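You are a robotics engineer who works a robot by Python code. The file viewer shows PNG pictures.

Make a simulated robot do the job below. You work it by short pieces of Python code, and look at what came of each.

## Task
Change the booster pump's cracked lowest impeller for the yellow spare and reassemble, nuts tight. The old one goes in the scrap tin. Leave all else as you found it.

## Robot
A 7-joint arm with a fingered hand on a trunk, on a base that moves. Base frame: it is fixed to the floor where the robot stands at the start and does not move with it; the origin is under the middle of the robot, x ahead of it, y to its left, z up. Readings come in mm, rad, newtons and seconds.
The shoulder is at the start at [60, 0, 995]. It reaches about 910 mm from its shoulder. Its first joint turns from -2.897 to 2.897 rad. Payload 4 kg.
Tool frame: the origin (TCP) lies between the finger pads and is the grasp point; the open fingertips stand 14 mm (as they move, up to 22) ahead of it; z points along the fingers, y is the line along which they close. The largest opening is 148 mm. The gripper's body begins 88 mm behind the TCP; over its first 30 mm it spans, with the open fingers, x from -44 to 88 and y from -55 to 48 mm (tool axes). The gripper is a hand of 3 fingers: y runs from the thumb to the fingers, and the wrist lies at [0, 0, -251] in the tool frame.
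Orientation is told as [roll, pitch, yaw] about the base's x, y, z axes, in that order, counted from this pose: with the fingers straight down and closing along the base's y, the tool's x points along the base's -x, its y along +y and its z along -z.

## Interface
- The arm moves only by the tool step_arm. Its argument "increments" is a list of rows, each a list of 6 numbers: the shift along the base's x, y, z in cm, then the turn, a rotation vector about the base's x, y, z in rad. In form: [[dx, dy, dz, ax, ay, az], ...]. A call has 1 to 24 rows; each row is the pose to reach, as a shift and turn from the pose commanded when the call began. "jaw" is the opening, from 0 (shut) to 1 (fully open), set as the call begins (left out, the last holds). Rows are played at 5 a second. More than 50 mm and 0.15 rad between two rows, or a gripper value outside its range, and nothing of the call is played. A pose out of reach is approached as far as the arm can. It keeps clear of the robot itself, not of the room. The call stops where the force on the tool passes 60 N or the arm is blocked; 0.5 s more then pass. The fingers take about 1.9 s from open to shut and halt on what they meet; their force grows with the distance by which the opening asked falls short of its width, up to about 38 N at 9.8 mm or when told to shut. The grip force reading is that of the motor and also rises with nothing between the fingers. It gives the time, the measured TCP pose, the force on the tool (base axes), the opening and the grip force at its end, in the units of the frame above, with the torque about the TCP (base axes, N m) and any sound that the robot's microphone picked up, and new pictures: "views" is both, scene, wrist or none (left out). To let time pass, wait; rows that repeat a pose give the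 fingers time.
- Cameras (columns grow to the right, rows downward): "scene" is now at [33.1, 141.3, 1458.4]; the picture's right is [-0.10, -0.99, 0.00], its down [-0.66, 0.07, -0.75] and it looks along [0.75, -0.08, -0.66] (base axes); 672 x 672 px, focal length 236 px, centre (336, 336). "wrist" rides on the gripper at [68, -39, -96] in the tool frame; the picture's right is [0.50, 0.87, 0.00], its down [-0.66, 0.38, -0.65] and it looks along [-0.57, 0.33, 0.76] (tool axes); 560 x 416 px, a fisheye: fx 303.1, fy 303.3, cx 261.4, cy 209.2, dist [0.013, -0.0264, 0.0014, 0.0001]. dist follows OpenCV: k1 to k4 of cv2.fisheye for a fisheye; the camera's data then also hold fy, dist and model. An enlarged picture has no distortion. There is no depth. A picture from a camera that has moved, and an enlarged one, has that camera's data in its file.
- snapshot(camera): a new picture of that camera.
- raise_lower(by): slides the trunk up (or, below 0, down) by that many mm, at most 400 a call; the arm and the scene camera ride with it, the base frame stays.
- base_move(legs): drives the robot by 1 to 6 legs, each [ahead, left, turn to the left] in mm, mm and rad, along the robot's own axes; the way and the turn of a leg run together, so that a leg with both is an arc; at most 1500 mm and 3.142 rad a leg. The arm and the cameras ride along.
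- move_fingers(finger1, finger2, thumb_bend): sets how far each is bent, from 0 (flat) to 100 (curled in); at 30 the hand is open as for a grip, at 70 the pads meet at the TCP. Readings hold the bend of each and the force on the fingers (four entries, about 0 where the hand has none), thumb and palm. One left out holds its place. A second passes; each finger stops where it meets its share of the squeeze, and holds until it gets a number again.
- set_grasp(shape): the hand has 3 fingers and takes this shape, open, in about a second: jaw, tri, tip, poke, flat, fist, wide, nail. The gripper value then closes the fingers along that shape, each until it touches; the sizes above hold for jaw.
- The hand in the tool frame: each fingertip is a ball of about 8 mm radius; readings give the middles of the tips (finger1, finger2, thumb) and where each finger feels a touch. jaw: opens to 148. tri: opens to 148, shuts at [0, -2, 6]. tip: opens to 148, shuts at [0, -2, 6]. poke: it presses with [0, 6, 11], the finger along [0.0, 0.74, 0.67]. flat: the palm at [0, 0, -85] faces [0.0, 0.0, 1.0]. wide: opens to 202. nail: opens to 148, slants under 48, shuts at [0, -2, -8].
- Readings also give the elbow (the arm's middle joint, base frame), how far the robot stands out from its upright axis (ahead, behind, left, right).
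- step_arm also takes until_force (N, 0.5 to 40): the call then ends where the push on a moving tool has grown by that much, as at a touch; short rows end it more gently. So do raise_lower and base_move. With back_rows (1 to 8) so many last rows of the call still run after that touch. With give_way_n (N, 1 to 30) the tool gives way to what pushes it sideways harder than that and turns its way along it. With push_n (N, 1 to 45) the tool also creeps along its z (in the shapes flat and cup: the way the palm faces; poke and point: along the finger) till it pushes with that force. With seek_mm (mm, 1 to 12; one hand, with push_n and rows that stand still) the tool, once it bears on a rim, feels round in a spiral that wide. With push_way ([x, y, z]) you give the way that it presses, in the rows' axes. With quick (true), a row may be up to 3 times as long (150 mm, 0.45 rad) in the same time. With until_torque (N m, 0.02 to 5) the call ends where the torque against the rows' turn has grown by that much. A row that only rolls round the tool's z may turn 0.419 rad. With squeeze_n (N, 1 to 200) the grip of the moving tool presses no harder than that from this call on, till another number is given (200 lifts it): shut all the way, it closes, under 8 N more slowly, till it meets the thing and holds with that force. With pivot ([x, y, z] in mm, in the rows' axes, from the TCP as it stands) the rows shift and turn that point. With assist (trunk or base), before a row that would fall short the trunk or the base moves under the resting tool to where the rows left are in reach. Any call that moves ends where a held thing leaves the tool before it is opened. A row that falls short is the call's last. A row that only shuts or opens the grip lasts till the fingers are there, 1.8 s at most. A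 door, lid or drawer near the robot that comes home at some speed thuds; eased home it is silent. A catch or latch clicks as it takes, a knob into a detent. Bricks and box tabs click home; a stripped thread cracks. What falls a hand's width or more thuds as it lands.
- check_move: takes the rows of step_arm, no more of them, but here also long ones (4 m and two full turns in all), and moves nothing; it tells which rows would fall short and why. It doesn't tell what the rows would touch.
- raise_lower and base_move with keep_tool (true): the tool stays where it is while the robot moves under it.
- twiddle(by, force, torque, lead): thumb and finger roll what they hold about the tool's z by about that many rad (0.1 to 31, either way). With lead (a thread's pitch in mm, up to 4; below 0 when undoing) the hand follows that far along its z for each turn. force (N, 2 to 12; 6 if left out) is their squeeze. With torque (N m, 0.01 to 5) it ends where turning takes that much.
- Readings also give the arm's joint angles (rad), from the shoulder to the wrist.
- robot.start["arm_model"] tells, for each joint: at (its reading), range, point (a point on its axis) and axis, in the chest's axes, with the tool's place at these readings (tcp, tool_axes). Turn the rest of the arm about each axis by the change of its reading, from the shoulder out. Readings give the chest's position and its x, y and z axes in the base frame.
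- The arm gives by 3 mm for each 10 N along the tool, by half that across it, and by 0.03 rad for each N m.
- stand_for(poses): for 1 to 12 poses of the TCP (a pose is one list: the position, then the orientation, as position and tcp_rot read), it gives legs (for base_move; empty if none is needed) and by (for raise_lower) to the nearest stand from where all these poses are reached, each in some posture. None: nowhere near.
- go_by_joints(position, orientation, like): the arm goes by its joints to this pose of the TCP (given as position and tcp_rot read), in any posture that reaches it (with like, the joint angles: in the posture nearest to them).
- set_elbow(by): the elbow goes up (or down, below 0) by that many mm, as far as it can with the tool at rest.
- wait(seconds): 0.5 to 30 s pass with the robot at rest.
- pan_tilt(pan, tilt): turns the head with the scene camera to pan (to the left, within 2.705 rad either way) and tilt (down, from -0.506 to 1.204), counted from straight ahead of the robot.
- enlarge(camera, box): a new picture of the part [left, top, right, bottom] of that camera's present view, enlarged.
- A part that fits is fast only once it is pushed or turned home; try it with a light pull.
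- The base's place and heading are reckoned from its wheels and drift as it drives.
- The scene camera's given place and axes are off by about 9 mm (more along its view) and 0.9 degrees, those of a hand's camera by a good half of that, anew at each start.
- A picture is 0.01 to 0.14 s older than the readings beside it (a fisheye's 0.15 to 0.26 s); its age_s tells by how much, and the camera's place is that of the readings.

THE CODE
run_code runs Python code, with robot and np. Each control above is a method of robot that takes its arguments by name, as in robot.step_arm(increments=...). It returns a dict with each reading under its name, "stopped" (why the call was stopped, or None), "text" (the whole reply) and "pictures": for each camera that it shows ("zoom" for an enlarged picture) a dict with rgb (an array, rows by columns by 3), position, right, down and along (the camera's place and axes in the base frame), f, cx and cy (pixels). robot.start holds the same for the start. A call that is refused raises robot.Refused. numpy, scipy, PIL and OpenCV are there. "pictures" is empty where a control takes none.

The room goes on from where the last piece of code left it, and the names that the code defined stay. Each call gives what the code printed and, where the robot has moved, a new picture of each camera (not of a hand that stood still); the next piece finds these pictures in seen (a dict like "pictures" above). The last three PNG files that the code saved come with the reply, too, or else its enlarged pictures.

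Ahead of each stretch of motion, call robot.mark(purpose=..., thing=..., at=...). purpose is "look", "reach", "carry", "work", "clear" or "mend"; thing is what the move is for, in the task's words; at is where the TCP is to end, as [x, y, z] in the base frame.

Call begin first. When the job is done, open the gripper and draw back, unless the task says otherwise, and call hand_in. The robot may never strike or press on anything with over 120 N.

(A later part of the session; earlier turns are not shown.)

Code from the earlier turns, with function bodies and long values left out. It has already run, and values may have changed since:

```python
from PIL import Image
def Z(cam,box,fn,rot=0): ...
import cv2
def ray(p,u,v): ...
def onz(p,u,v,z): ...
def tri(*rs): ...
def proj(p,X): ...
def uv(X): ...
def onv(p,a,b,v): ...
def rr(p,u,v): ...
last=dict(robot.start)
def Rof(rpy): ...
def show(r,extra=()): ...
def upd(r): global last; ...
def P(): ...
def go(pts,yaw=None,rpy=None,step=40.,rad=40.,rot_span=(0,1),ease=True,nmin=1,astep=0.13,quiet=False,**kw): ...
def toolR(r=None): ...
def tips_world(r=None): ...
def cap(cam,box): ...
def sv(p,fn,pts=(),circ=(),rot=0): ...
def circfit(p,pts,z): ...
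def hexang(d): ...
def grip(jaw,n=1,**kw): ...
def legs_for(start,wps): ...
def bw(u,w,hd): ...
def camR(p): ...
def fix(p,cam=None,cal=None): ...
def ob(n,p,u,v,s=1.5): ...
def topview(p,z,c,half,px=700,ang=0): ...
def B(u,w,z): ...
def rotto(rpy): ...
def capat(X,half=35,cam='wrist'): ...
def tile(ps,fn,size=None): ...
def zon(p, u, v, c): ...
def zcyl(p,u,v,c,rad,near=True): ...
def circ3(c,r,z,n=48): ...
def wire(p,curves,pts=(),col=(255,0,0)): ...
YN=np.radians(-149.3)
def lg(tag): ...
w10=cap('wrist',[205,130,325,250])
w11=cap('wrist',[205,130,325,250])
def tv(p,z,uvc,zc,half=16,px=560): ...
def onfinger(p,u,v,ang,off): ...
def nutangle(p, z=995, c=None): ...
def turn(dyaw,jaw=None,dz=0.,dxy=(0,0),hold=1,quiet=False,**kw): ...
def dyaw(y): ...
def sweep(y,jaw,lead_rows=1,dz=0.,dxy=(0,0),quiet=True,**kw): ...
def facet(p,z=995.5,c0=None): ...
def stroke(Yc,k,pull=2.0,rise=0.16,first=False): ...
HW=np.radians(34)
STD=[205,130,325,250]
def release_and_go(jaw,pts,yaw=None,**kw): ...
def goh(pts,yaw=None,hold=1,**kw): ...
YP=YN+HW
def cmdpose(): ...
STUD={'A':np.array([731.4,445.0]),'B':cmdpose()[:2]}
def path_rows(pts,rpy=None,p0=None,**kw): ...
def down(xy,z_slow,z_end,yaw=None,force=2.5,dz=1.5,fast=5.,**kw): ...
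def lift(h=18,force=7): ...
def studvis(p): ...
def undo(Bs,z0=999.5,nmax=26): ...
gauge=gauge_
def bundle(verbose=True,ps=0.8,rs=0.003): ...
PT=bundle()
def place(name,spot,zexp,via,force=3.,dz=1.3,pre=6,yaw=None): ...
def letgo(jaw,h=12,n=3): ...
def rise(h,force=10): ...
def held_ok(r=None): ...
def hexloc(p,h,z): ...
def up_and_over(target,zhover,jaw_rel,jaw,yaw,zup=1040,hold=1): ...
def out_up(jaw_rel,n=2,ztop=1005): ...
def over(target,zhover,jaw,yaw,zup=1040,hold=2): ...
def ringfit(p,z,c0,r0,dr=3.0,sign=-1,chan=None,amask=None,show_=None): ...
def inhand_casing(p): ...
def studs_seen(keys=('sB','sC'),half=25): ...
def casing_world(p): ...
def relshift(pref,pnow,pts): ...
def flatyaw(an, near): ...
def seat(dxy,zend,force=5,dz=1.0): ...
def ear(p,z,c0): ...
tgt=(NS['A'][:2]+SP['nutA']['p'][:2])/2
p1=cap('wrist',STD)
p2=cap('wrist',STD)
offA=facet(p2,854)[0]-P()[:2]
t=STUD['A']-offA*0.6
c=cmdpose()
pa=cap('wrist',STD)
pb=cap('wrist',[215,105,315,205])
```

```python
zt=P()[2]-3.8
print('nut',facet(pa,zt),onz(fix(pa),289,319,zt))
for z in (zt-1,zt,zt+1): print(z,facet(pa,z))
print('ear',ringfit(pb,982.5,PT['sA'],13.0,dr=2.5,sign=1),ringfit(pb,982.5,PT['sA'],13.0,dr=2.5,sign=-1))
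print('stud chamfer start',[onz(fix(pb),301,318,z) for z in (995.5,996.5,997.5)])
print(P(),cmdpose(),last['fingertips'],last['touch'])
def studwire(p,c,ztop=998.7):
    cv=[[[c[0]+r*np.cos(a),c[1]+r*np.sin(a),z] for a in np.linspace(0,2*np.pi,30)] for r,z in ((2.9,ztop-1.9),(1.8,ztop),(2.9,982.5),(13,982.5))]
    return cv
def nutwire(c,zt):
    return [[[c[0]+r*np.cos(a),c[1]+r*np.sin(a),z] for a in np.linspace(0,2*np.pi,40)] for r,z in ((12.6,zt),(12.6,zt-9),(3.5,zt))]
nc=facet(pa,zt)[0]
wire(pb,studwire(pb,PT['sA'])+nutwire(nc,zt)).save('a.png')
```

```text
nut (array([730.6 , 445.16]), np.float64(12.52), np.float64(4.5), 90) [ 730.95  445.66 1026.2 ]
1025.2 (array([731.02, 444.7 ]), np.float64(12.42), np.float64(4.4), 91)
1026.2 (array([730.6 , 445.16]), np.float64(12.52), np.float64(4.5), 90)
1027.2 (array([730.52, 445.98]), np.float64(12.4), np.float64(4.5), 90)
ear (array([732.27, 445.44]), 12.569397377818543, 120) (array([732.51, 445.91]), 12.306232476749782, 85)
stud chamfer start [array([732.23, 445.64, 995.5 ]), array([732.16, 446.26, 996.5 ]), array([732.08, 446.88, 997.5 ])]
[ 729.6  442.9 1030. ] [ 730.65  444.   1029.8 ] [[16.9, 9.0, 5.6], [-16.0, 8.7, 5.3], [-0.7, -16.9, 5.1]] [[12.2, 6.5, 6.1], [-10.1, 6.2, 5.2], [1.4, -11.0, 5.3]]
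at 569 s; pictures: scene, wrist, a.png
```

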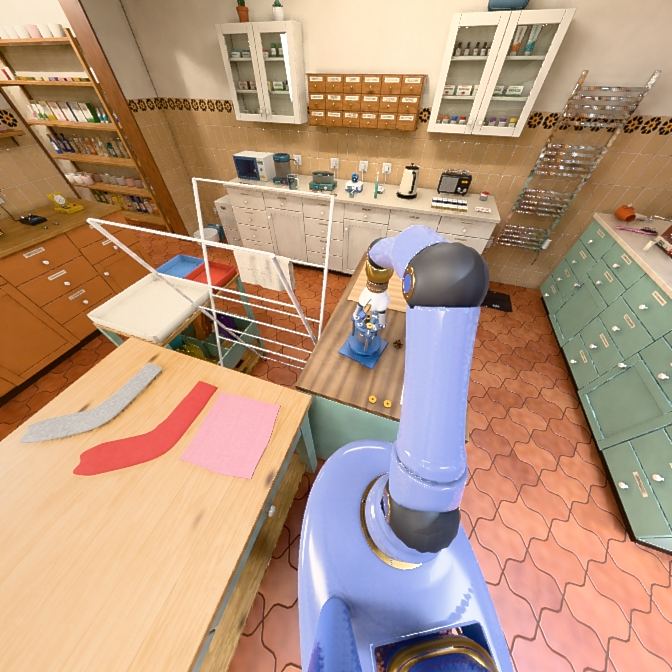

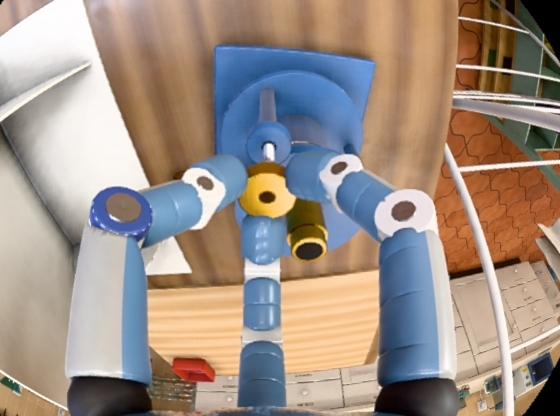

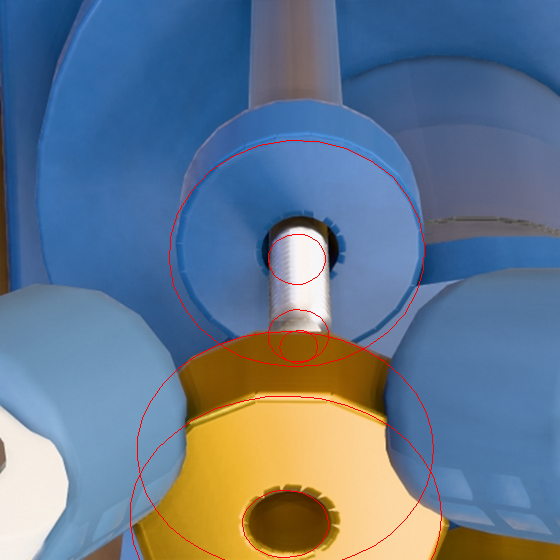

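```python
for p in (w10,w11):
    print(p['tool_p'],[facet(p,z) for z in (995,996)])
def nutfit(p,z,c0):
    # robust 14-gon fit on a top view, with fixed start
    return facet(p,z,c0=np.array(c0))
for p,z in ((pa,zt),(p2,854),(p1,854)):
    print(p['tool_p'],facet(p,z))
# widths in px of the top face in STD box
def goldw(p):
    im=p['rgb'].astype(float);g=(im[...,0]>im[...,2]*1.6)&(im[...,0]>90)&(im[...,0]-im[...,2]>80)
    rows=range(290,345);w=[(np.where(g[v,100:440])[0].min()+100,np.where(g[v,100:440])[0].max()+100) for v in rows]
    w=np.array(w);return w[:,0].min(),w[:,1].max()
print([goldw(p) for p in (w10,w11,p1,p2,pa)])
```

```text
[730.1 444.7 998.4] [(array([731.18, 444.64]), np.float64(13.37), np.float64(1.0), 111), (array([731.57, 445.35]), np.float64(13.23), np.float64(1.2), 112)]
[731.5 444.7 998.9] [(array([732.13, 442.21]), np.float64(12.59), np.float64(1.1), 132), (array([732.13, 443.03]), np.float64(12.47), np.float64(1.1), 132)]
[ 729.6  442.9 1030. ] (array([730.6 , 445.16]), np.float64(12.52), np.float64(4.5), 90)
[680.4 597.7 857.8] (array([682.13, 599.27]), np.float64(12.36), np.float64(5.3), 92)
[680.5 597.6 857.9] (array([680.01, 599.09]), np.float64(12.58), np.float64(4.9), 116)
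[(np.int64(148), np.int64(420)), (np.int64(143), np.int64(412)), (np.int64(132), np.int64(399)), (np.int64(152), np.int64(419)), (np.int64(158), np.int64(439))]
at 569 s; pictures: none, as the robot has not moved
```

```python
r=down([731.6,443.6],1019,1018,dz=1,force=2.5,fast=4)
pa=cap('wrist',STD);pb=cap('wrist',[215,105,315,205])
zt=P()[2]-3.8;nc=facet(pa,zt)[0];ec=ringfit(pb,982.5,PT['sA'],12.5,dr=2.5,sign=1)
print(nc,ec,P(),cmdpose())
wire(pb,studwire(pb,ec[0])+nutwire(nc,zt)).save('a.png');sv(pa,'b.png')
```

```text
{'t': 570.1, 'stopped': None, 'position': [731.1, 444.2, 1017.3], 'tcp_rot': [0.003, 0.0, -2.017], 'force': [-0.1, -0.6, -0.7], 'moment': [0.0, -0.01, 0.01], 'grip_width': 21.7, 'grasp_force': 7.3}
[733.3  443.03] (array([733.06, 444.59]), 12.61713333659954, 72) [ 731.1  444.2 1017.3] [ 731.65  443.6  1018.  ]
at 570 s; pictures: scene, wrist, a.png, b.png
```

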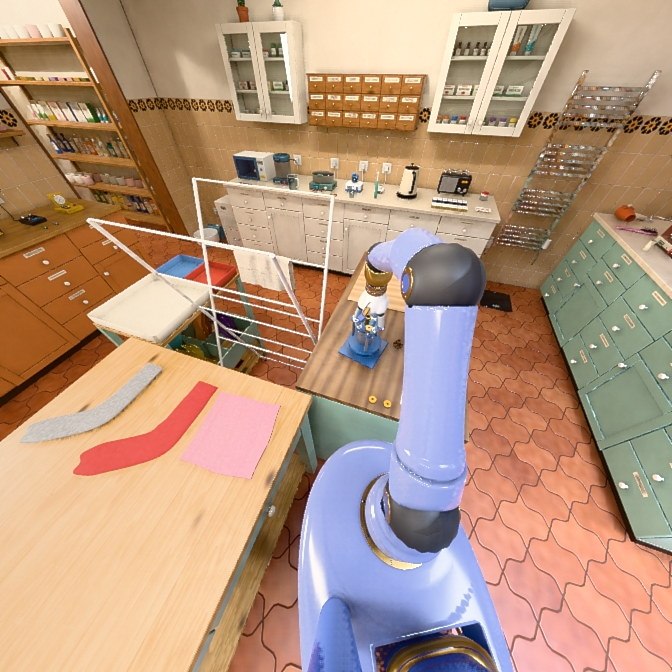

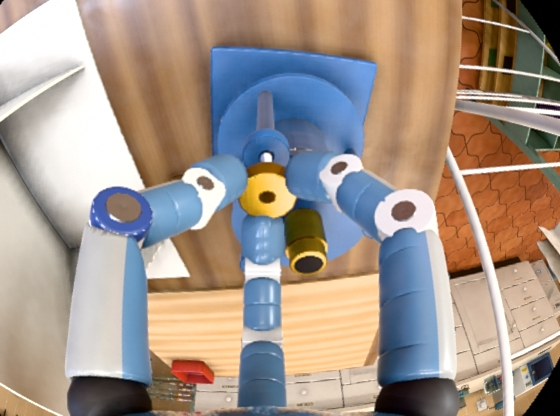

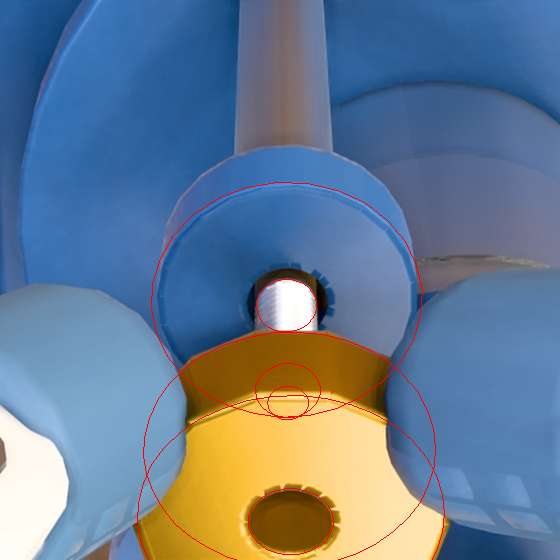

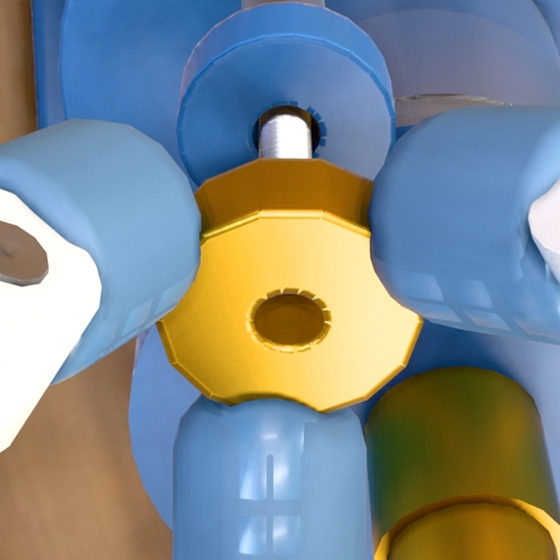

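```python
def tcp_of(p):
    # tool pose from the picture's (nominal) camera pose; only the direction 'along' + right are used
    Rt=p['tool_R'];return np.array(p['position'])-Rt@np.array([68,-39,-96.])
for p in (w10,w11,p1,p2,pa): print(np.round(tcp_of(p)-p['tool_p'],2))
T=tcp_of(pa);print(T)
for dz in (3.3,3.8,4.3):
    print(dz,facet(pa,T[2]-dz,c0=T))
for z in (982,982.5,983): print(z,ringfit(pb,z,PT['sA'],12.3,dr=2.,sign=1), onz(fix(pb),286,279,z))
print(P(),toolR())
```

```text
[-0.09  1.3   0.54]
[-0.36 -0.4   0.85]
[-0.37  0.64  0.31]
[-0.27  0.54  0.21]
[ 0.1  -1.2   1.22]
[ 731.2   443.   1018.52]
3.3 (array([733.17, 444.43]), np.float64(12.86), np.float64(3.6), 92)
3.8 (array([732.84, 444.28]), np.float64(12.76), np.float64(4.5), 90)
4.3 (array([732.88, 443.87]), np.float64(12.82), np.float64(4.5), 90)
982 (array([733.11, 444.34]), 12.632935095288685, 76) [732.76 447.26 982.  ]
982.5 (array([733.07, 444.64]), 12.582477979869926, 74) [732.73 447.55 982.5 ]
983 (array([732.93, 445.64]), 12.048637193876395, 78) [732.7  447.85 983.  ]
[ 731.1  444.2 1017.3] [[ 0.43  0.9   0.  ]
 [ 0.9  -0.43 -0.  ]
 [ 0.    0.   -1.  ]]
at 570 s; pictures: none, as the robot has not moved
```

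```python
c=cmdpose()
r=down([c[0],c[1]+0.2],1018,1000,dz=1.0,force=3)
pa=cap('wrist',STD);sv(pa,'a.png');print(last['finger forces'],last.get('sound'),tcp_of(pa),cmdpose())
```

```text
{'t': 573.9, 'stopped': "stopped in row 16: the force on the tool changed by as much as was asked; the commanded pose now lies on the row's line, as far along as the tool got", 'position': [731.3, 443.5, 1003.3], 'tcp_rot': [0.003, 0.0, -2.017], 'force': [-0.1, 0.9, 0.2], 'moment': [0.0, -0.03, 0.0], 'grip_width': 22.0, 'grasp_force': 8.9}
[8.2, 6.6, 0.1, 0.1, 7.2, 0.0] None [ 730.9   444.9  1004.62] [ 731.41  443.66 1004.17]
at 574 s; pictures: scene, wrist, a.png
```

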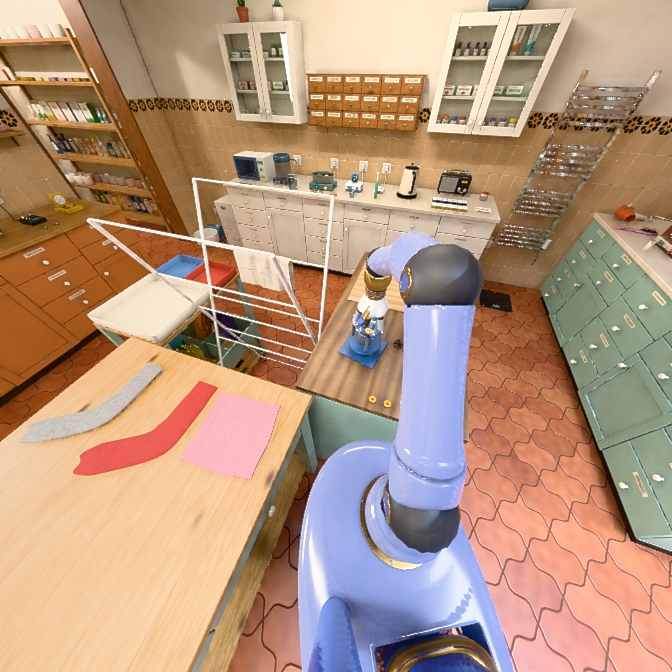

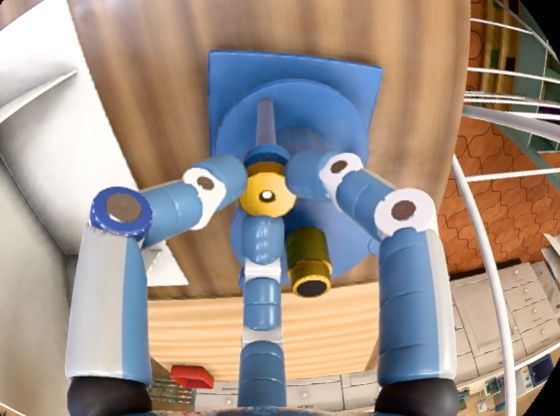

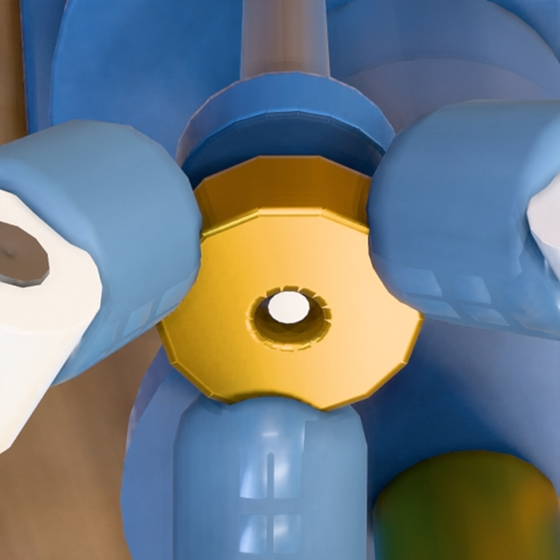

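```python
robot.mark(purpose='work',thing='nut',at=[731.4,445,999.5])
YE=YN-HW
r=sweep(YE,0.1,lead_rows=0,dz=-1.0,dxy=(0,1.3),quiet=False,until_torque=0.25)
pa=cap('wrist',STD)
r=sweep(YP,0.225,lead_rows=1,dz=-0.3,quiet=False)
pb=cap('wrist',STD);tile([pa,pb],'a.png');print(gauge(pb),studvis(pb),cmdpose())
```

```text
574.9 None [731.2, 445.7, 1004.1] [-0.002, 0.002, 3.083] F [-0.9, 2.0, 3.0] M [-0.01, -0.04, 0.04] 22.7 10.4 [9.9, 8.0, 0.0, 0.0, 9.3, 0.0] None
576.2 None [731.2, 445.0, 1003.1] [-0.001, -0.001, -2.006] F [-0.1, -0.6, 0.3] M [0.03, 0.01, -0.02] 33.1 0.0 [0.0, 0.0, 0.1, 0.0, 0.1, 0.0] None
(281, np.float64(85.7), np.float64(166.3), np.float64(13.2)) (0, 0, 0, np.float64(-10.12)) [ 731.26  444.49 1003.07]
at 576 s; pictures: scene, wrist, a.png
```

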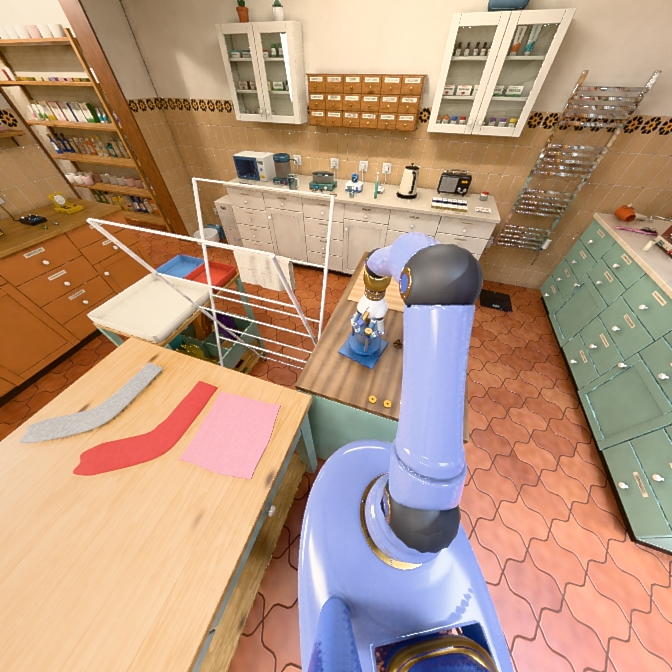

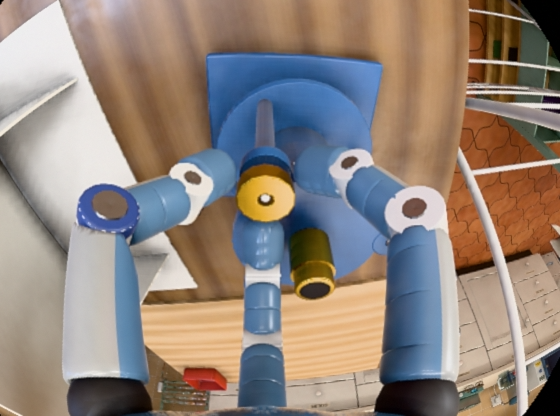

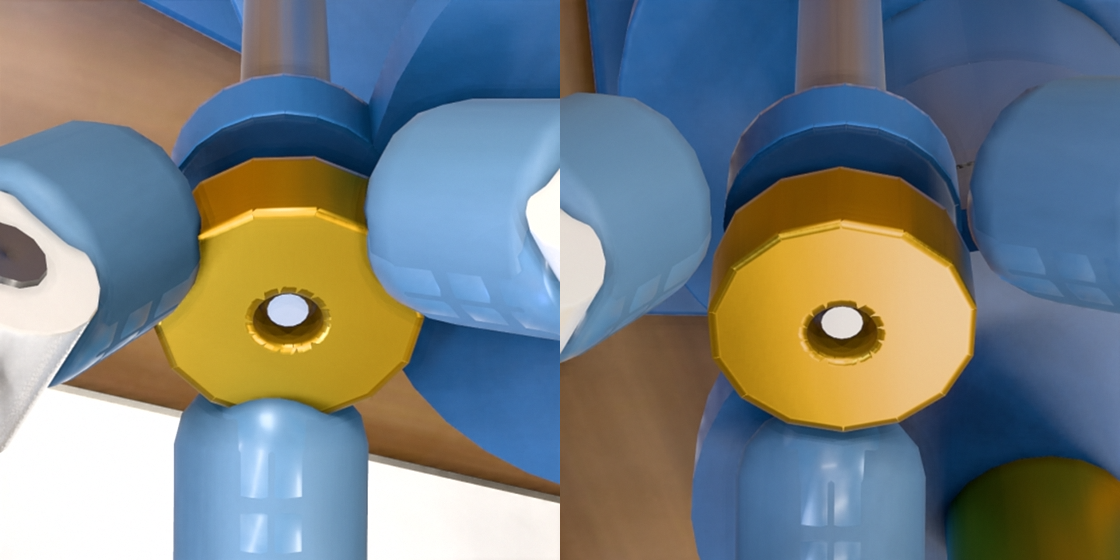

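```python
def strokes(n,zmin=999.5,log=None,tq=0.15,first_open=False):
    out=[]
    for i in range(n):
        if abs(dyaw(YP))>0.3:
            r=sweep(YP,0.225,lead_rows=1,dxy=strokes.dxy)
            p=cap('wrist',STD);g=gauge(p);print('   gauge',g[3],'vis',round(-studvis(p)[3],1));out.append(p)
        z=cmdpose()[2];dz=-0.16 if z>zmin else 0.
        r=sweep(YE,0.13,lead_rows=2,dz=dz,squeeze_n=10,until_torque=tq)
        F=np.array(r['force']);strokes.dxy=np.clip(0.1*F[:2],-.4,.4)
        print(r['t'],'z',round(z,1),r['position'],r['tcp_rot'][2],'F',r['force'],'Mz',r['moment'][2],r['finger forces'],r.get('sound'),r['stopped'])
        if r['stopped'] or r['moment'][2]>0.12: break
    return out
strokes.dxy=(0,0)
o=strokes(8);tile([o[0],o[-1]],'a.png')
```

```text
577.6 z 1003.1 [731.4, 444.8, 1002.7] 3.078 F [3.0, -1.7, 0.7] Mz 0.01 [7.6, 7.2, 0.1, 0.1, 6.4, 0.0] None None
   gauge 13.14 vis 10.2
580.5 z 1002.3 [731.6, 445.1, 1003.0] 3.077 F [1.5, 1.6, -0.1] Mz 0.03 [7.5, 7.1, 0.0, 0.0, 8.0, 0.1] None None
   gauge 12.92 vis 10.4
583.2 z 1002.3 [732.8, 444.3, 1002.3] 3.082 F [1.4, 2.2, 0.3] Mz 0.03 [7.9, 6.9, 0.0, 0.0, 8.4, 0.0] None None
   gauge 13.18 vis 10.3
585.9 z 1001.6 [731.9, 444.6, 1001.1] 3.079 F [-0.2, -0.2, 0.8] Mz 0.04 [7.8, 6.9, 0.1, 0.0, 7.2, 0.1] None None
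   gauge 13.11 vis 10.4
588.6 z 1001.9 [731.8, 444.3, 1000.9] 3.078 F [0.3, 0.1, 0.0] Mz 0.02 [6.8, 6.9, 0.1, 0.0, 8.1, 0.0] None None
   gauge 12.68 vis 10.4
591.3 z 1001.2 [730.2, 445.3, 1001.1] 3.075 F [-0.1, 2.3, 0.5] Mz 0.01 [7.8, 5.4, 0.0, 0.0, 7.6, 0.0] None None
   gauge 12.96 vis 10.4
594.0 z 1001.5 [732.5, 445.6, 1001.5] 3.076 F [3.3, -0.5, 0.4] Mz 0.07 [8.8, 8.0, 0.0, 0.0, 7.6, 0.0] None None
   gauge 12.68 vis 10.5
596.8 z 1001.2 [732.6, 445.4, 1001.2] 3.076 F [1.2, 0.3, 0.0] Mz 0.01 [7.0, 8.3, 0.1, 0.0, 6.5, 0.1] None None
at 597 s; pictures: scene, wrist, a.png
```

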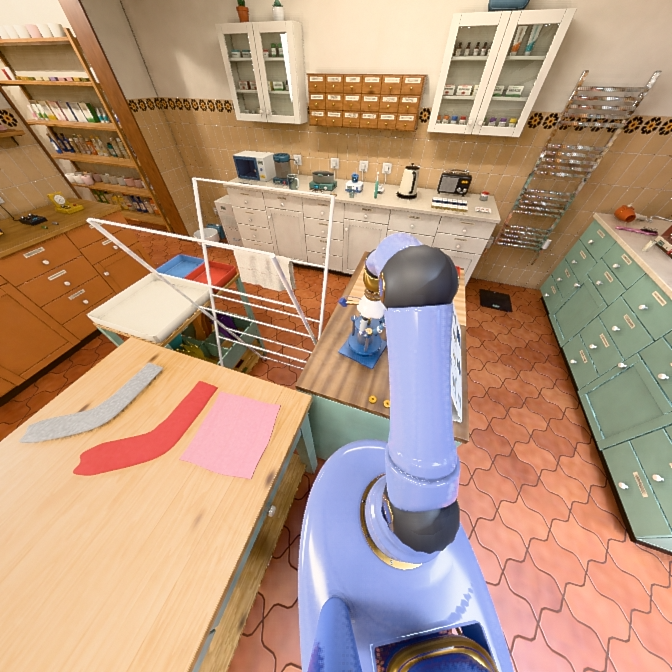

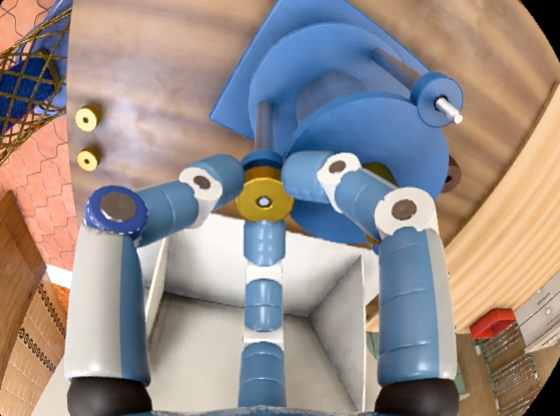

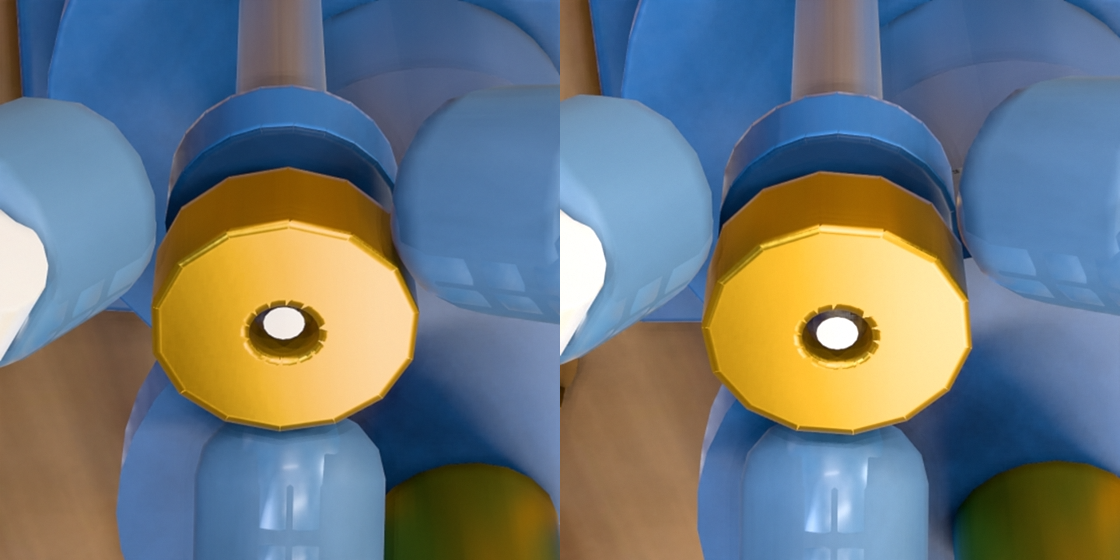

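```python
o=strokes(20,zmin=999.6);tile([o[-2],o[-1],w11],'a.png')
```

```text
gauge 12.39 vis 10.6
599.6 z 1000.9 [731.7, 444.7, 999.9] 3.077 F [-1.2, 1.1, 0.5] Mz 0.03 [7.1, 6.8, 0.0, 0.0, 7.9, 0.0] None None
   gauge 12.42 vis 10.5
602.4 z 1000.6 [732.4, 444.4, 999.7] 3.082 F [-0.1, -0.4, 0.0] Mz 0.03 [7.2, 7.5, 0.0, 0.0, 7.7, 0.1] None None
   gauge 12.34 vis 10.4
605.2 z 1000.6 [733.0, 445.7, 999.6] 3.075 F [-0.1, 0.5, -0.3] Mz 0.02 [6.3, 7.6, 0.0, 0.0, 7.7, 0.0] None None
   gauge 11.99 vis 10.8
608.0 z 1000.6 [732.3, 445.1, 999.9] 3.08 F [0.0, 1.0, -0.1] Mz 0.03 [6.5, 6.6, 0.1, 0.1, 6.7, 0.0] None None
   gauge 11.82 vis 10.9
610.8 z 1000.1 [731.4, 445.2, 999.1] 3.079 F [1.9, -2.8, 0.0] Mz 0.01 [6.3, 7.6, 0.1, 0.0, 6.1, 0.1] None None
   gauge 11.92 vis 12.0
613.5 z 999.7 [731.5, 445.2, 999.9] 3.073 F [0.6, 0.2, -1.2] Mz 0.01 [7.2, 8.0, 0.0, 0.0, 7.0, 0.0] None None
   gauge 11.92 vis 13.4
616.6 z 999.6 [731.8, 443.8, 999.3] 3.083 F [0.6, 0.7, -0.8] Mz 0.01 [3.9, 5.4, 0.1, 0.0, 4.4, 0.0] None None
   gauge 11.38 vis 13.8
620.2 z 999.5 [731.7, 444.1, 999.4] 3.085 F [-0.2, -0.9, 0.5] Mz 0.0 [4.6, 3.9, 0.0, 0.1, 3.5, 0.0] None None
   gauge 11.39 vis 14.4
623.1 z 999.3 [733.2, 444.4, 999.1] 3.072 F [0.7, -2.3, 0.4] Mz 0.01 [7.3, 7.8, 0.0, 0.0, 6.1, 0.0] None None
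   gauge 11.23 vis 15.4
625.7 z 999.7 [733.8, 444.2, 999.4] 3.079 F [0.7, -1.4, 0.5] Mz 0.0 [8.3, 8.2, 0.0, 0.0, 5.9, 0.0] None None
   gauge 11.34 vis 15.2
628.5 z 999.2 [732.6, 443.9, 998.6] 3.076 F [-1.9, 0.3, 0.6] Mz 0.0 [6.8, 6.6, 0.1, 0.0, 7.1, 0.0] None None
   gauge 10.86 vis 16.3
631.3 z 999.3 [732.4, 444.1, 999.0] 3.077 F [-1.9, -0.7, 0.6] Mz -0.01 [5.8, 7.7, 0.0, 0.0, 7.6, 0.0] None None
   gauge 10.83 vis 15.9
634.0 z 999.4 [731.8, 444.3, 997.7] 3.077 F [1.0, -1.3, 0.9] Mz 0.03 [8.3, 8.6, 0.0, 0.1, 6.7, 0.0] None None
   gauge 10.62 vis 16.6
636.7 z 999.5 [731.3, 444.8, 999.0] 3.08 F [-2.1, 0.3, 0.1] Mz 0.07 [6.6, 8.0, 0.0, 0.1, 7.0, 0.0] None None
   gauge 10.83 vis 18.5
639.6 z 999.2 [732.0, 442.3, 999.3] 3.083 F [-0.7, 0.1, 0.2] Mz 0.04 [5.5, 6.5, 0.1, 0.1, 6.8, 0.0] None None
   gauge 10.21 vis 17.2
642.4 z 999.5 [732.8, 444.0, 999.8] 3.076 F [-1.3, -0.2, 0.0] Mz 0.02 [6.4, 7.4, 0.0, 0.0, 6.8, 0.0] None None
   gauge 10.38 vis 17.5
645.3 z 999.4 [732.4, 445.6, 998.6] 3.081 F [-0.5, 1.4, -0.3] Mz 0.06 [6.4, 7.2, 0.1, 0.0, 6.4, 0.0] None None
   gauge 10.24 vis 17.0
648.5 z 999.5 [731.8, 444.4, 998.3] 3.086 F [-1.4, -0.3, -0.2] Mz 0.18 [5.6, 8.5, 0.0, 0.0, 9.7, 0.0] None stopped in row 5: the torque grew by the amount asked; the commanded pose is now the measured one
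at 649 s; pictures: scene, wrist, a.png
```

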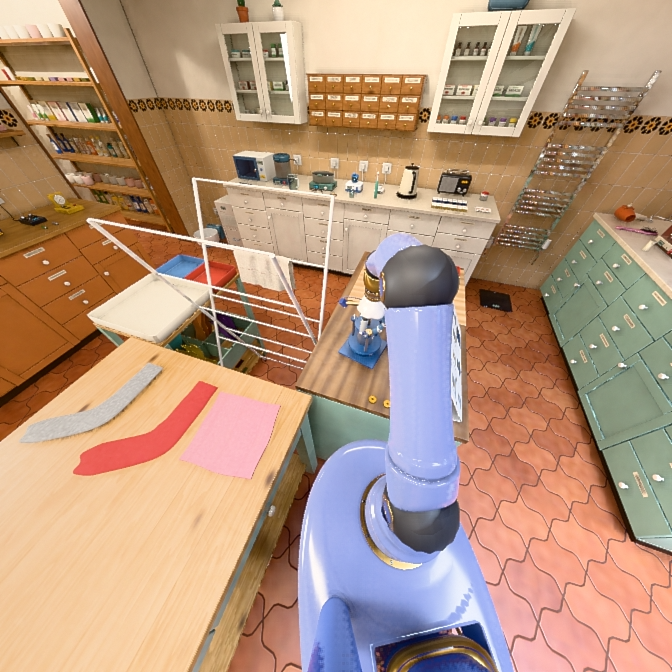

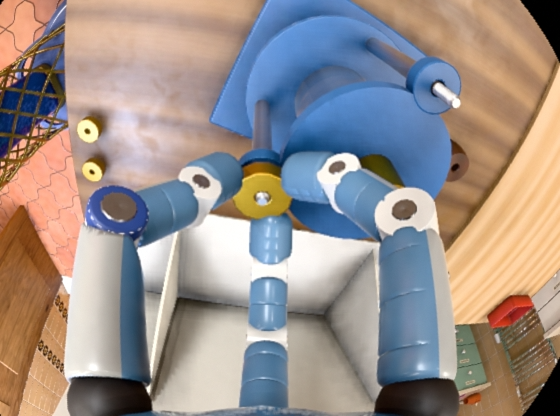

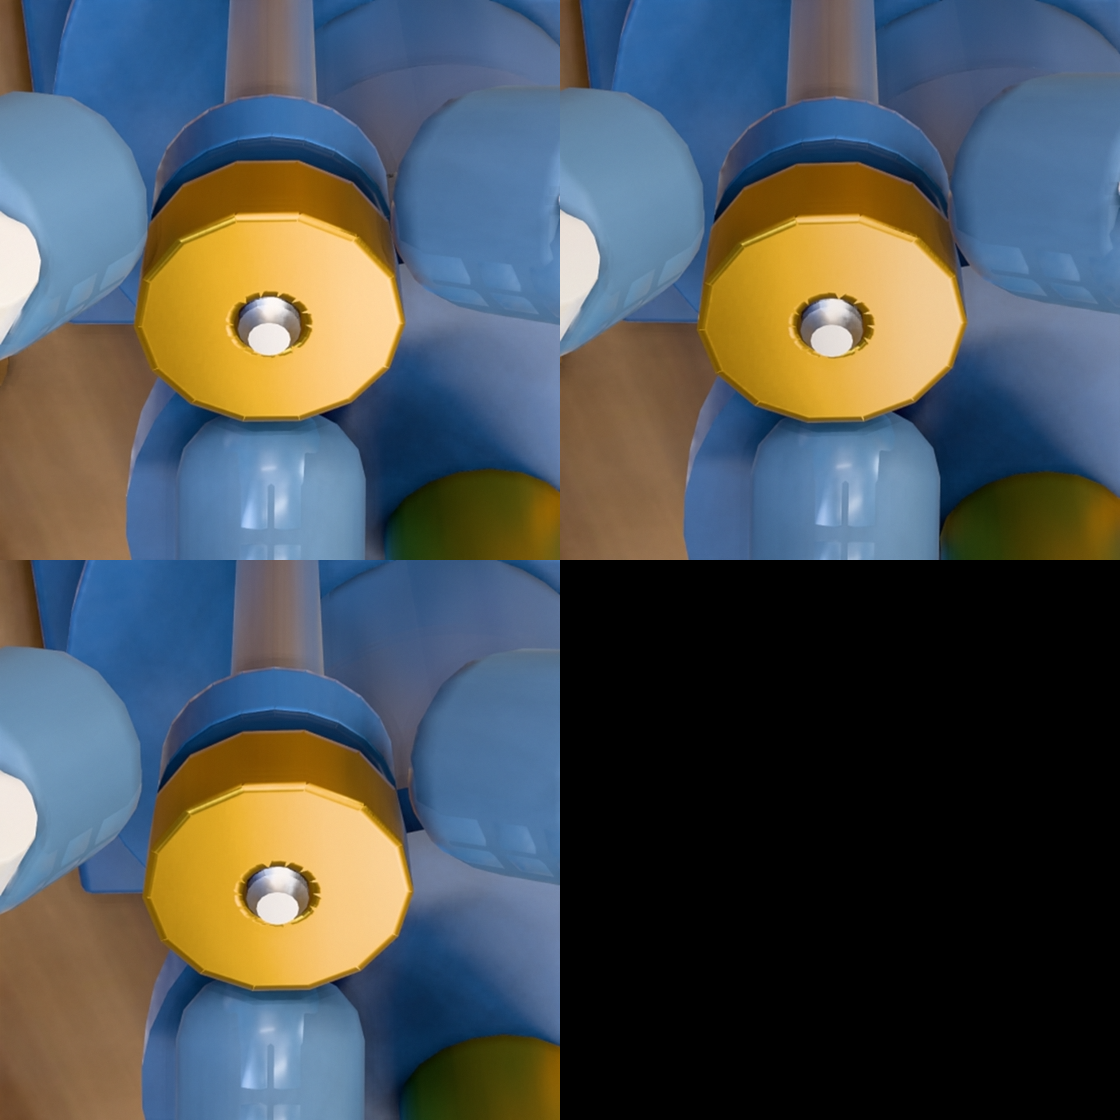

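```python
def phase(p):
    T=tcp_of(p);return facet(p,995.5,c0=T)
r=sweep(YP,0.225,lead_rows=1,dxy=strokes.dxy)
q0=cap('wrist',STD);print('before',phase(q0),gauge(q0),cmdpose())
def tighten(tq=0.5,sq=25,ang=0.9,da=0.06):
    an=[-0.002,-0.004,-0.006]+list(-np.arange(da,ang+1e-6,da))
    r=upd(robot.step_arm(increments=[[0,0,0,0,0,float(a)] for a in an],jaw=0.08,squeeze_n=sq,until_torque=tq))
    print(r['t'],r['stopped'],r['position'],'turned',round(np.degrees(dyaw(YP)),1),'F',r['force'],'M',r['moment'],r['grip_width'],r['grasp_force'],r['finger forces'],r.get('sound'))
    return r
r=tighten()
q1=cap('wrist',STD);print('after',phase(q1));tile([q0,q1],'a.png')
```

```text
before (array([731.96, 444.72]), np.float64(12.43), np.float64(18.5), 140) (283, np.float64(91.0), np.float64(152.0), np.float64(10.01)) [731.44 443.69 999.14]
655.0 None [728.9, 445.5, 999.3] turned 51.3 F [-9.1, 4.3, -0.2] M [0.01, 0.01, 0.27] 24.6 25.2 [26.3, 18.9, 0.1, 0.0, 24.0, 0.1] None
after (array([730.92, 443.39]), np.float64(12.86), np.float64(20.1), 72)
at 655 s; pictures: scene, wrist, a.png
```

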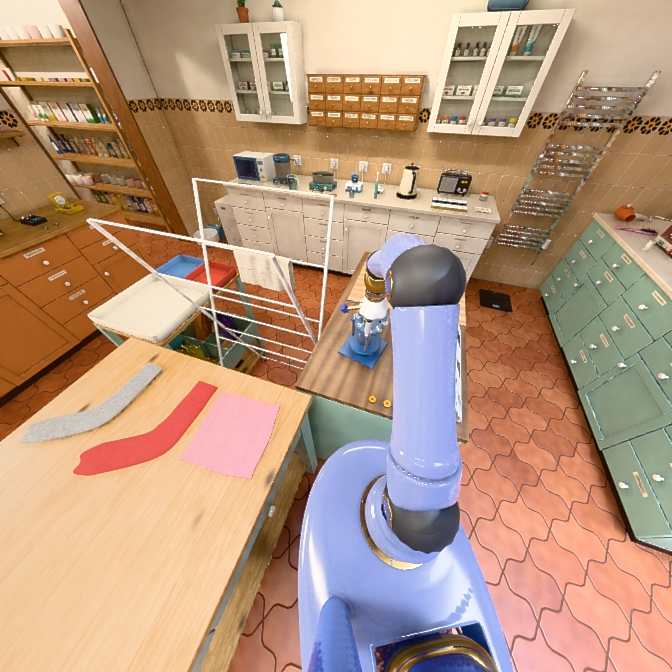

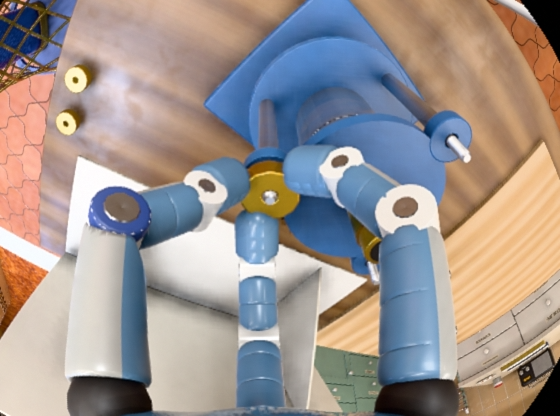

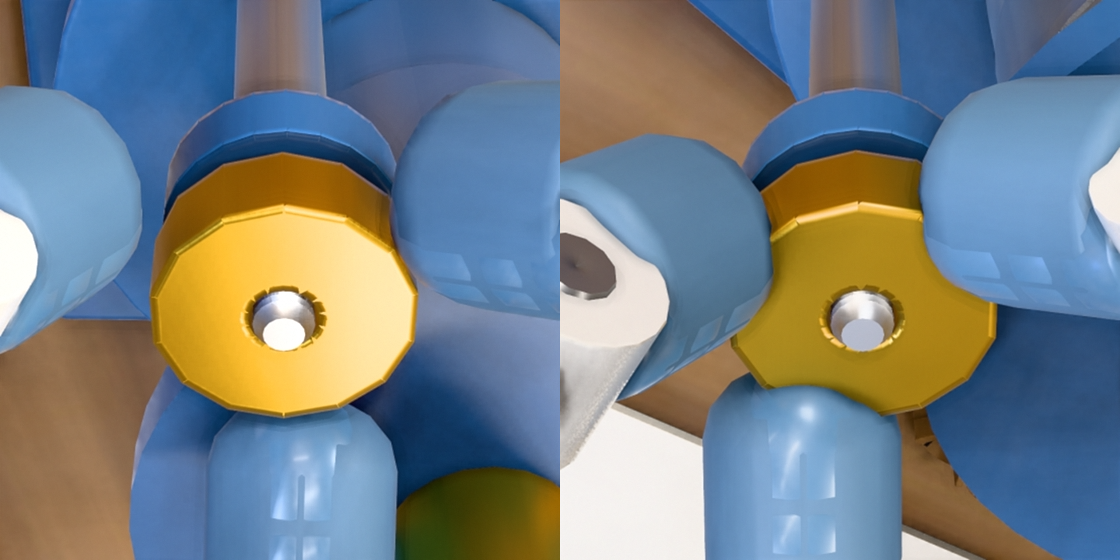

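```python
print(last['fingertips'],last['touch'])
rows=[[-0.12*f,0.05*f,0,0,0,-0.21*f] for f in (0.25,0.5,0.75,1)]
r=upd(robot.step_arm(increments=rows+[rows[-1]],until_torque=0.25))
print(r['t'],r['stopped'],r['position'],'turned',round(np.degrees(dyaw(YP)),1),'F',r['force'],'M',r['moment'],r['grip_width'],r['grasp_force'],r['finger forces'],r.get('sound'))
print(last['fingertips'],last['touch'])
q2=cap('wrist',STD);print('after',phase(q2));tile([q1,q2],'a.png')
```

```text
[[19.0, 7.9, 4.9], [-14.2, 5.3, 2.6], [0.0, -15.4, 4.2]] [[15.2, 5.7, 4.5], [-9.2, 3.0, 3.2], [2.0, -10.6, 4.0]]
656.5 None [730.6, 447.3, 998.6] turned 63.3 F [0.2, 4.8, -0.7] M [0.0, 0.07, 0.13] 24.7 25.3 [23.6, 23.1, 0.0, 0.0, 15.6, 0.0] None
[[18.7, 5.1, 3.8], [-14.5, 8.3, 3.8], [0.1, -14.6, 3.5]] [[13.4, 5.5, 3.7], [-11.3, 6.4, 4.0], [-1.0, -9.9, 2.5]]
after (array([731.71, 443.59]), np.float64(13.28), np.float64(21.7), 70)
at 656 s; pictures: scene, wrist, a.png
```

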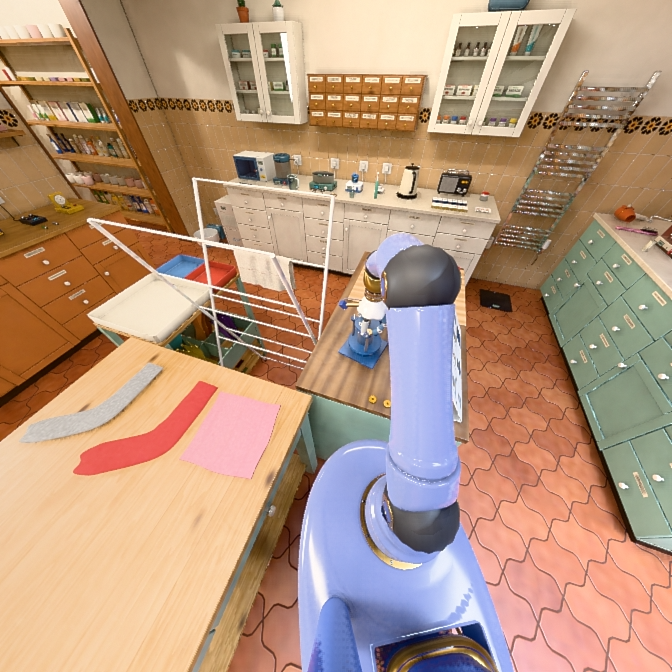

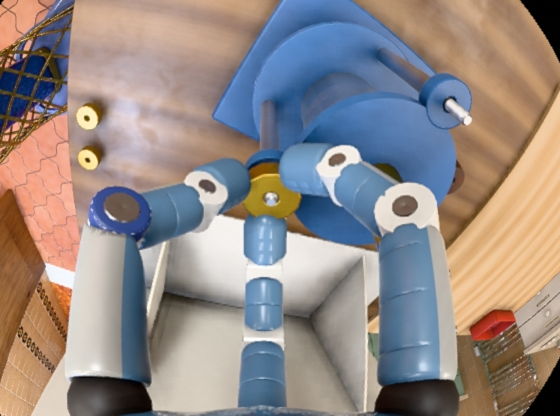

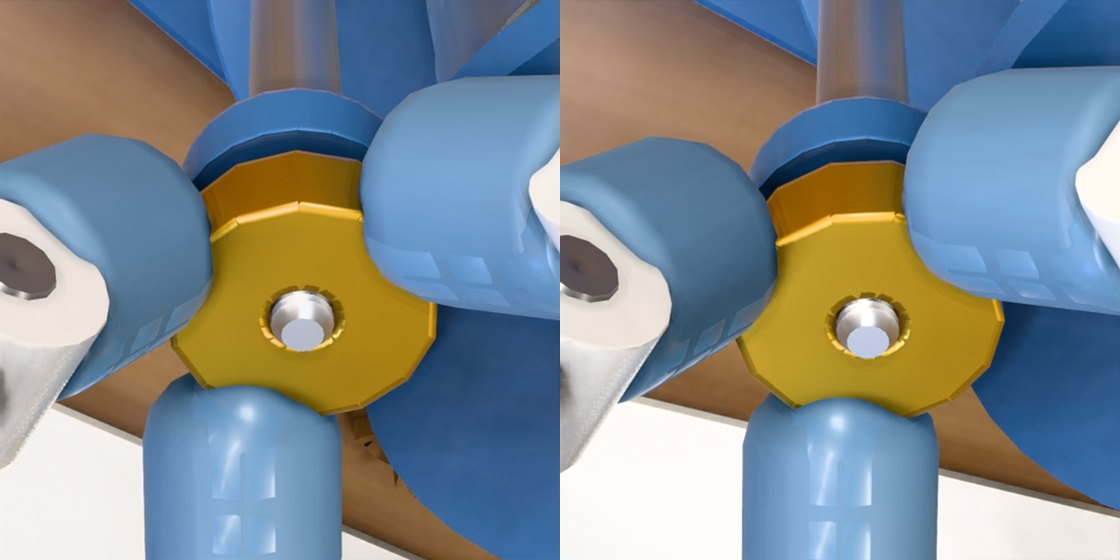

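```python
c=cmdpose()
r=sweep(YP,0.235,lead_rows=2,dxy=(731.5-c[0],444.2-c[1]),quiet=False)
q3=cap('wrist',STD);print('after',phase(q3),gauge(q3),cmdpose());
q4=cap('wrist',STD);print('after',phase(q4),gauge(q4))
print([phase(p) for p in o[-4:]])
tile([q0,q4,w11],'a.png')
```

```text
658.4 None [731.5, 442.9, 999.8] [0.003, -0.005, -2.022] F [0.6, -0.1, -0.4] M [0.0, 0.0, 0.03] 34.2 0.2 [0.0, 0.0, 0.0, 0.0, 0.3, 0.0] None
after (array([732.07, 443.27]), np.float64(12.52), np.float64(0.5), 125) (281, np.float64(104.8), np.float64(167.5), np.float64(10.27)) [731.49 444.22 999.47]
after (array([732.12, 443.24]), np.float64(12.53), np.float64(0.1), 128) (281, np.float64(104.8), np.float64(167.5), np.float64(10.28))
[(array([732.8 , 442.26]), np.float64(12.78), np.float64(1.4), 129), (array([732.78, 443.32]), np.float64(12.71), np.float64(16.1), 131), (array([732.04, 444.98]), np.float64(12.53), np.float64(6.4), 128), (array([731.99, 445.5 ]), np.float64(12.48), np.float64(6.9), 125)]
at 658 s; pictures: scene, wrist, a.png
```

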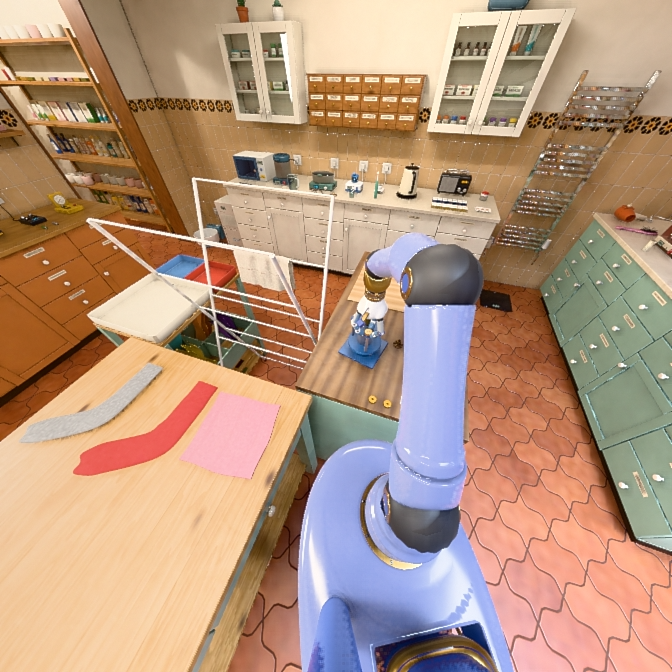

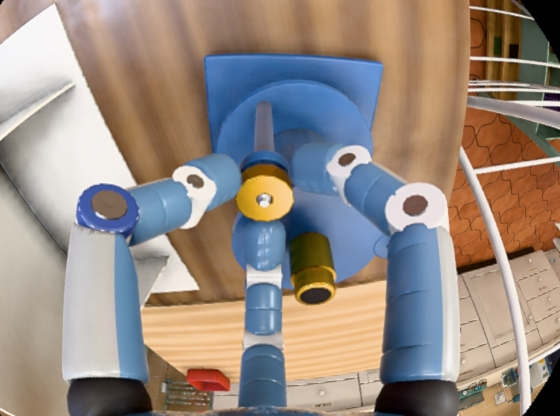

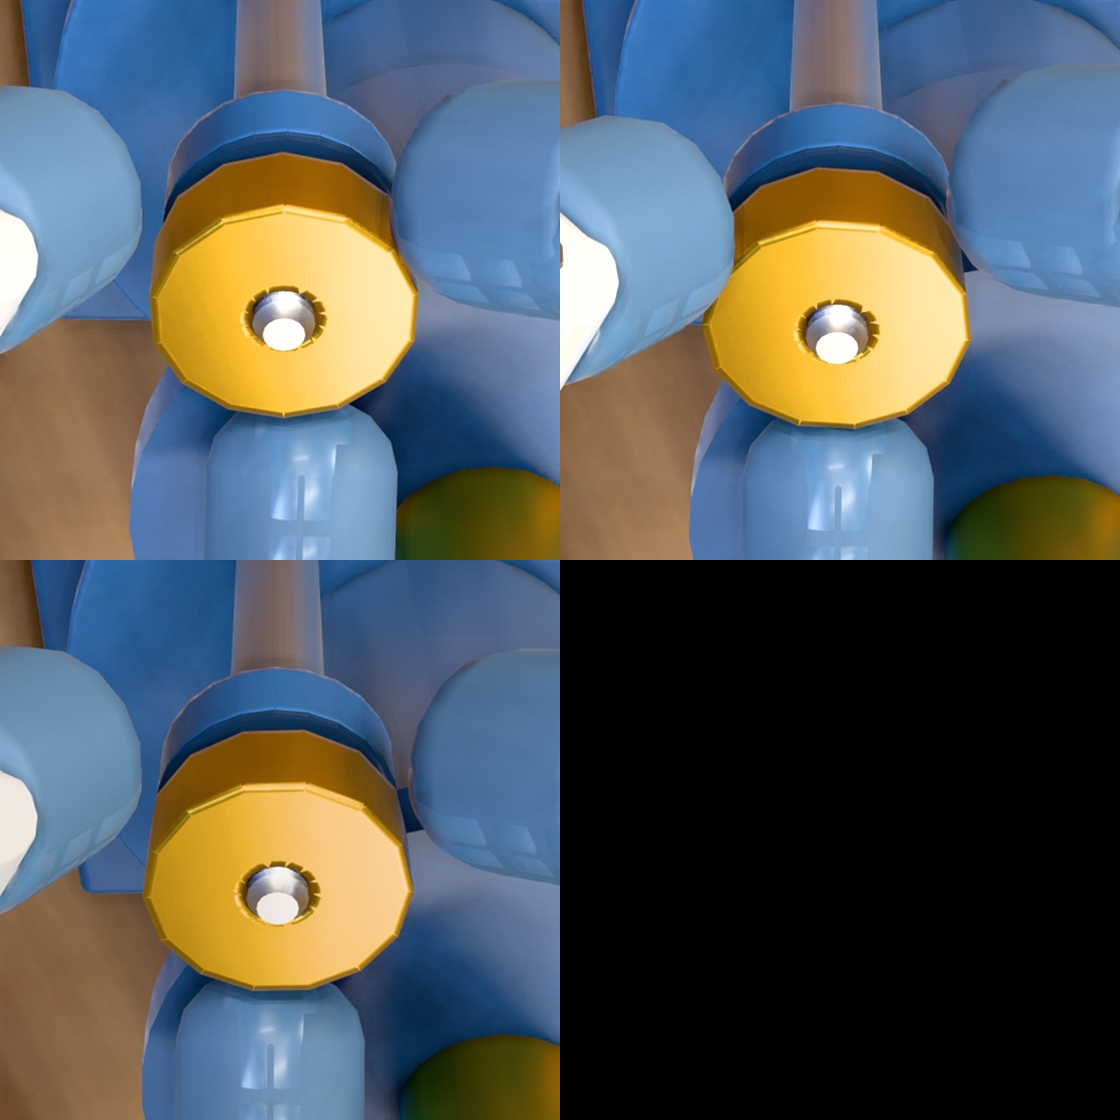

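```python
def shift(a,b,mask,init=(0,0)):
    # translation of b relative to a inside mask, on gradient magnitude
    def G(p):
        im=cv2.GaussianBlur(p['rgb'].astype('f4'),(0,0),1.2)
        return np.sqrt((cv2.Sobel(im,cv2.CV_32F,1,0)**2+cv2.Sobel(im,cv2.CV_32F,0,1)**2).sum(2))
    A,Bb=G(a),G(b);ys,xs=np.nonzero(mask);va=A[ys,xs];va=(va-va.mean())/va.std()
    from scipy.ndimage import map_coordinates
    from scipy.optimize import minimize
    def f(d):
        vb=map_coordinates(Bb,[ys+d[1],xs+d[0]],order=1);return -np.mean(va*(vb-vb.mean())/vb.std())
    g=min([(f((x+init[0],y+init[1])),x+init[0],y+init[1]) for x in range(-6,7) for y in range(-6,7)])
    r=minimize(f,g[1:],method='Nelder-Mead',options=dict(initial_simplex=np.array(g[1:])+np.array([[0,0],[.5,0],[0,.5]])))
    return np.round(r.x,2),round(-r.fun,2)
yy,xx=np.mgrid[:560,:560]
def ell(cx,cy,a,b): return ((xx-cx)/a)**2+((yy-cy)/b)**2<1
m_nut=ell(278,326,142,112)&~ell(278,326,118,90)&(yy<410)&(xx>165)&(xx<392)
m_hole=ell(277,331,48,38)&~ell(277,333,33,29)&(yy<340)
m_tip=ell(277,347,26,22)
m_ear=(yy>98)&(yy<160)&(xx>215)&(xx<340)
for nm,m in (('nut',m_nut),('hole',m_hole),('tip',m_tip),('ear',m_ear)): print(nm,shift(w11,q4,m))
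print(gauge(w11),gauge(w10),gauge(q4))
A=Image.fromarray(w11['rgb']).crop((207,270,347,390)).resize((560,480),Image.BICUBIC);Bq=Image.fromarray(q4['rgb']).crop((207,268,347,388)).resize((560,480),Image.BICUBIC)
tile([A,Bq],'a.png')
```

```text
nut (array([-1.42, -1.49]), np.float64(0.71))
hole (array([-0.68, -1.57]), np.float64(0.83))
tip (array([-0.68, -0.41]), np.float64(0.97))
ear (array([-0.77, -4.22]), np.float64(0.95))
(275, np.float64(109.0), np.float64(169.3), np.float64(9.88)) (279, np.float64(104.9), np.float64(165.2), np.float64(9.89)) (281, np.float64(104.8), np.float64(167.5), np.float64(10.28))
at 658 s; pictures: a.png
```

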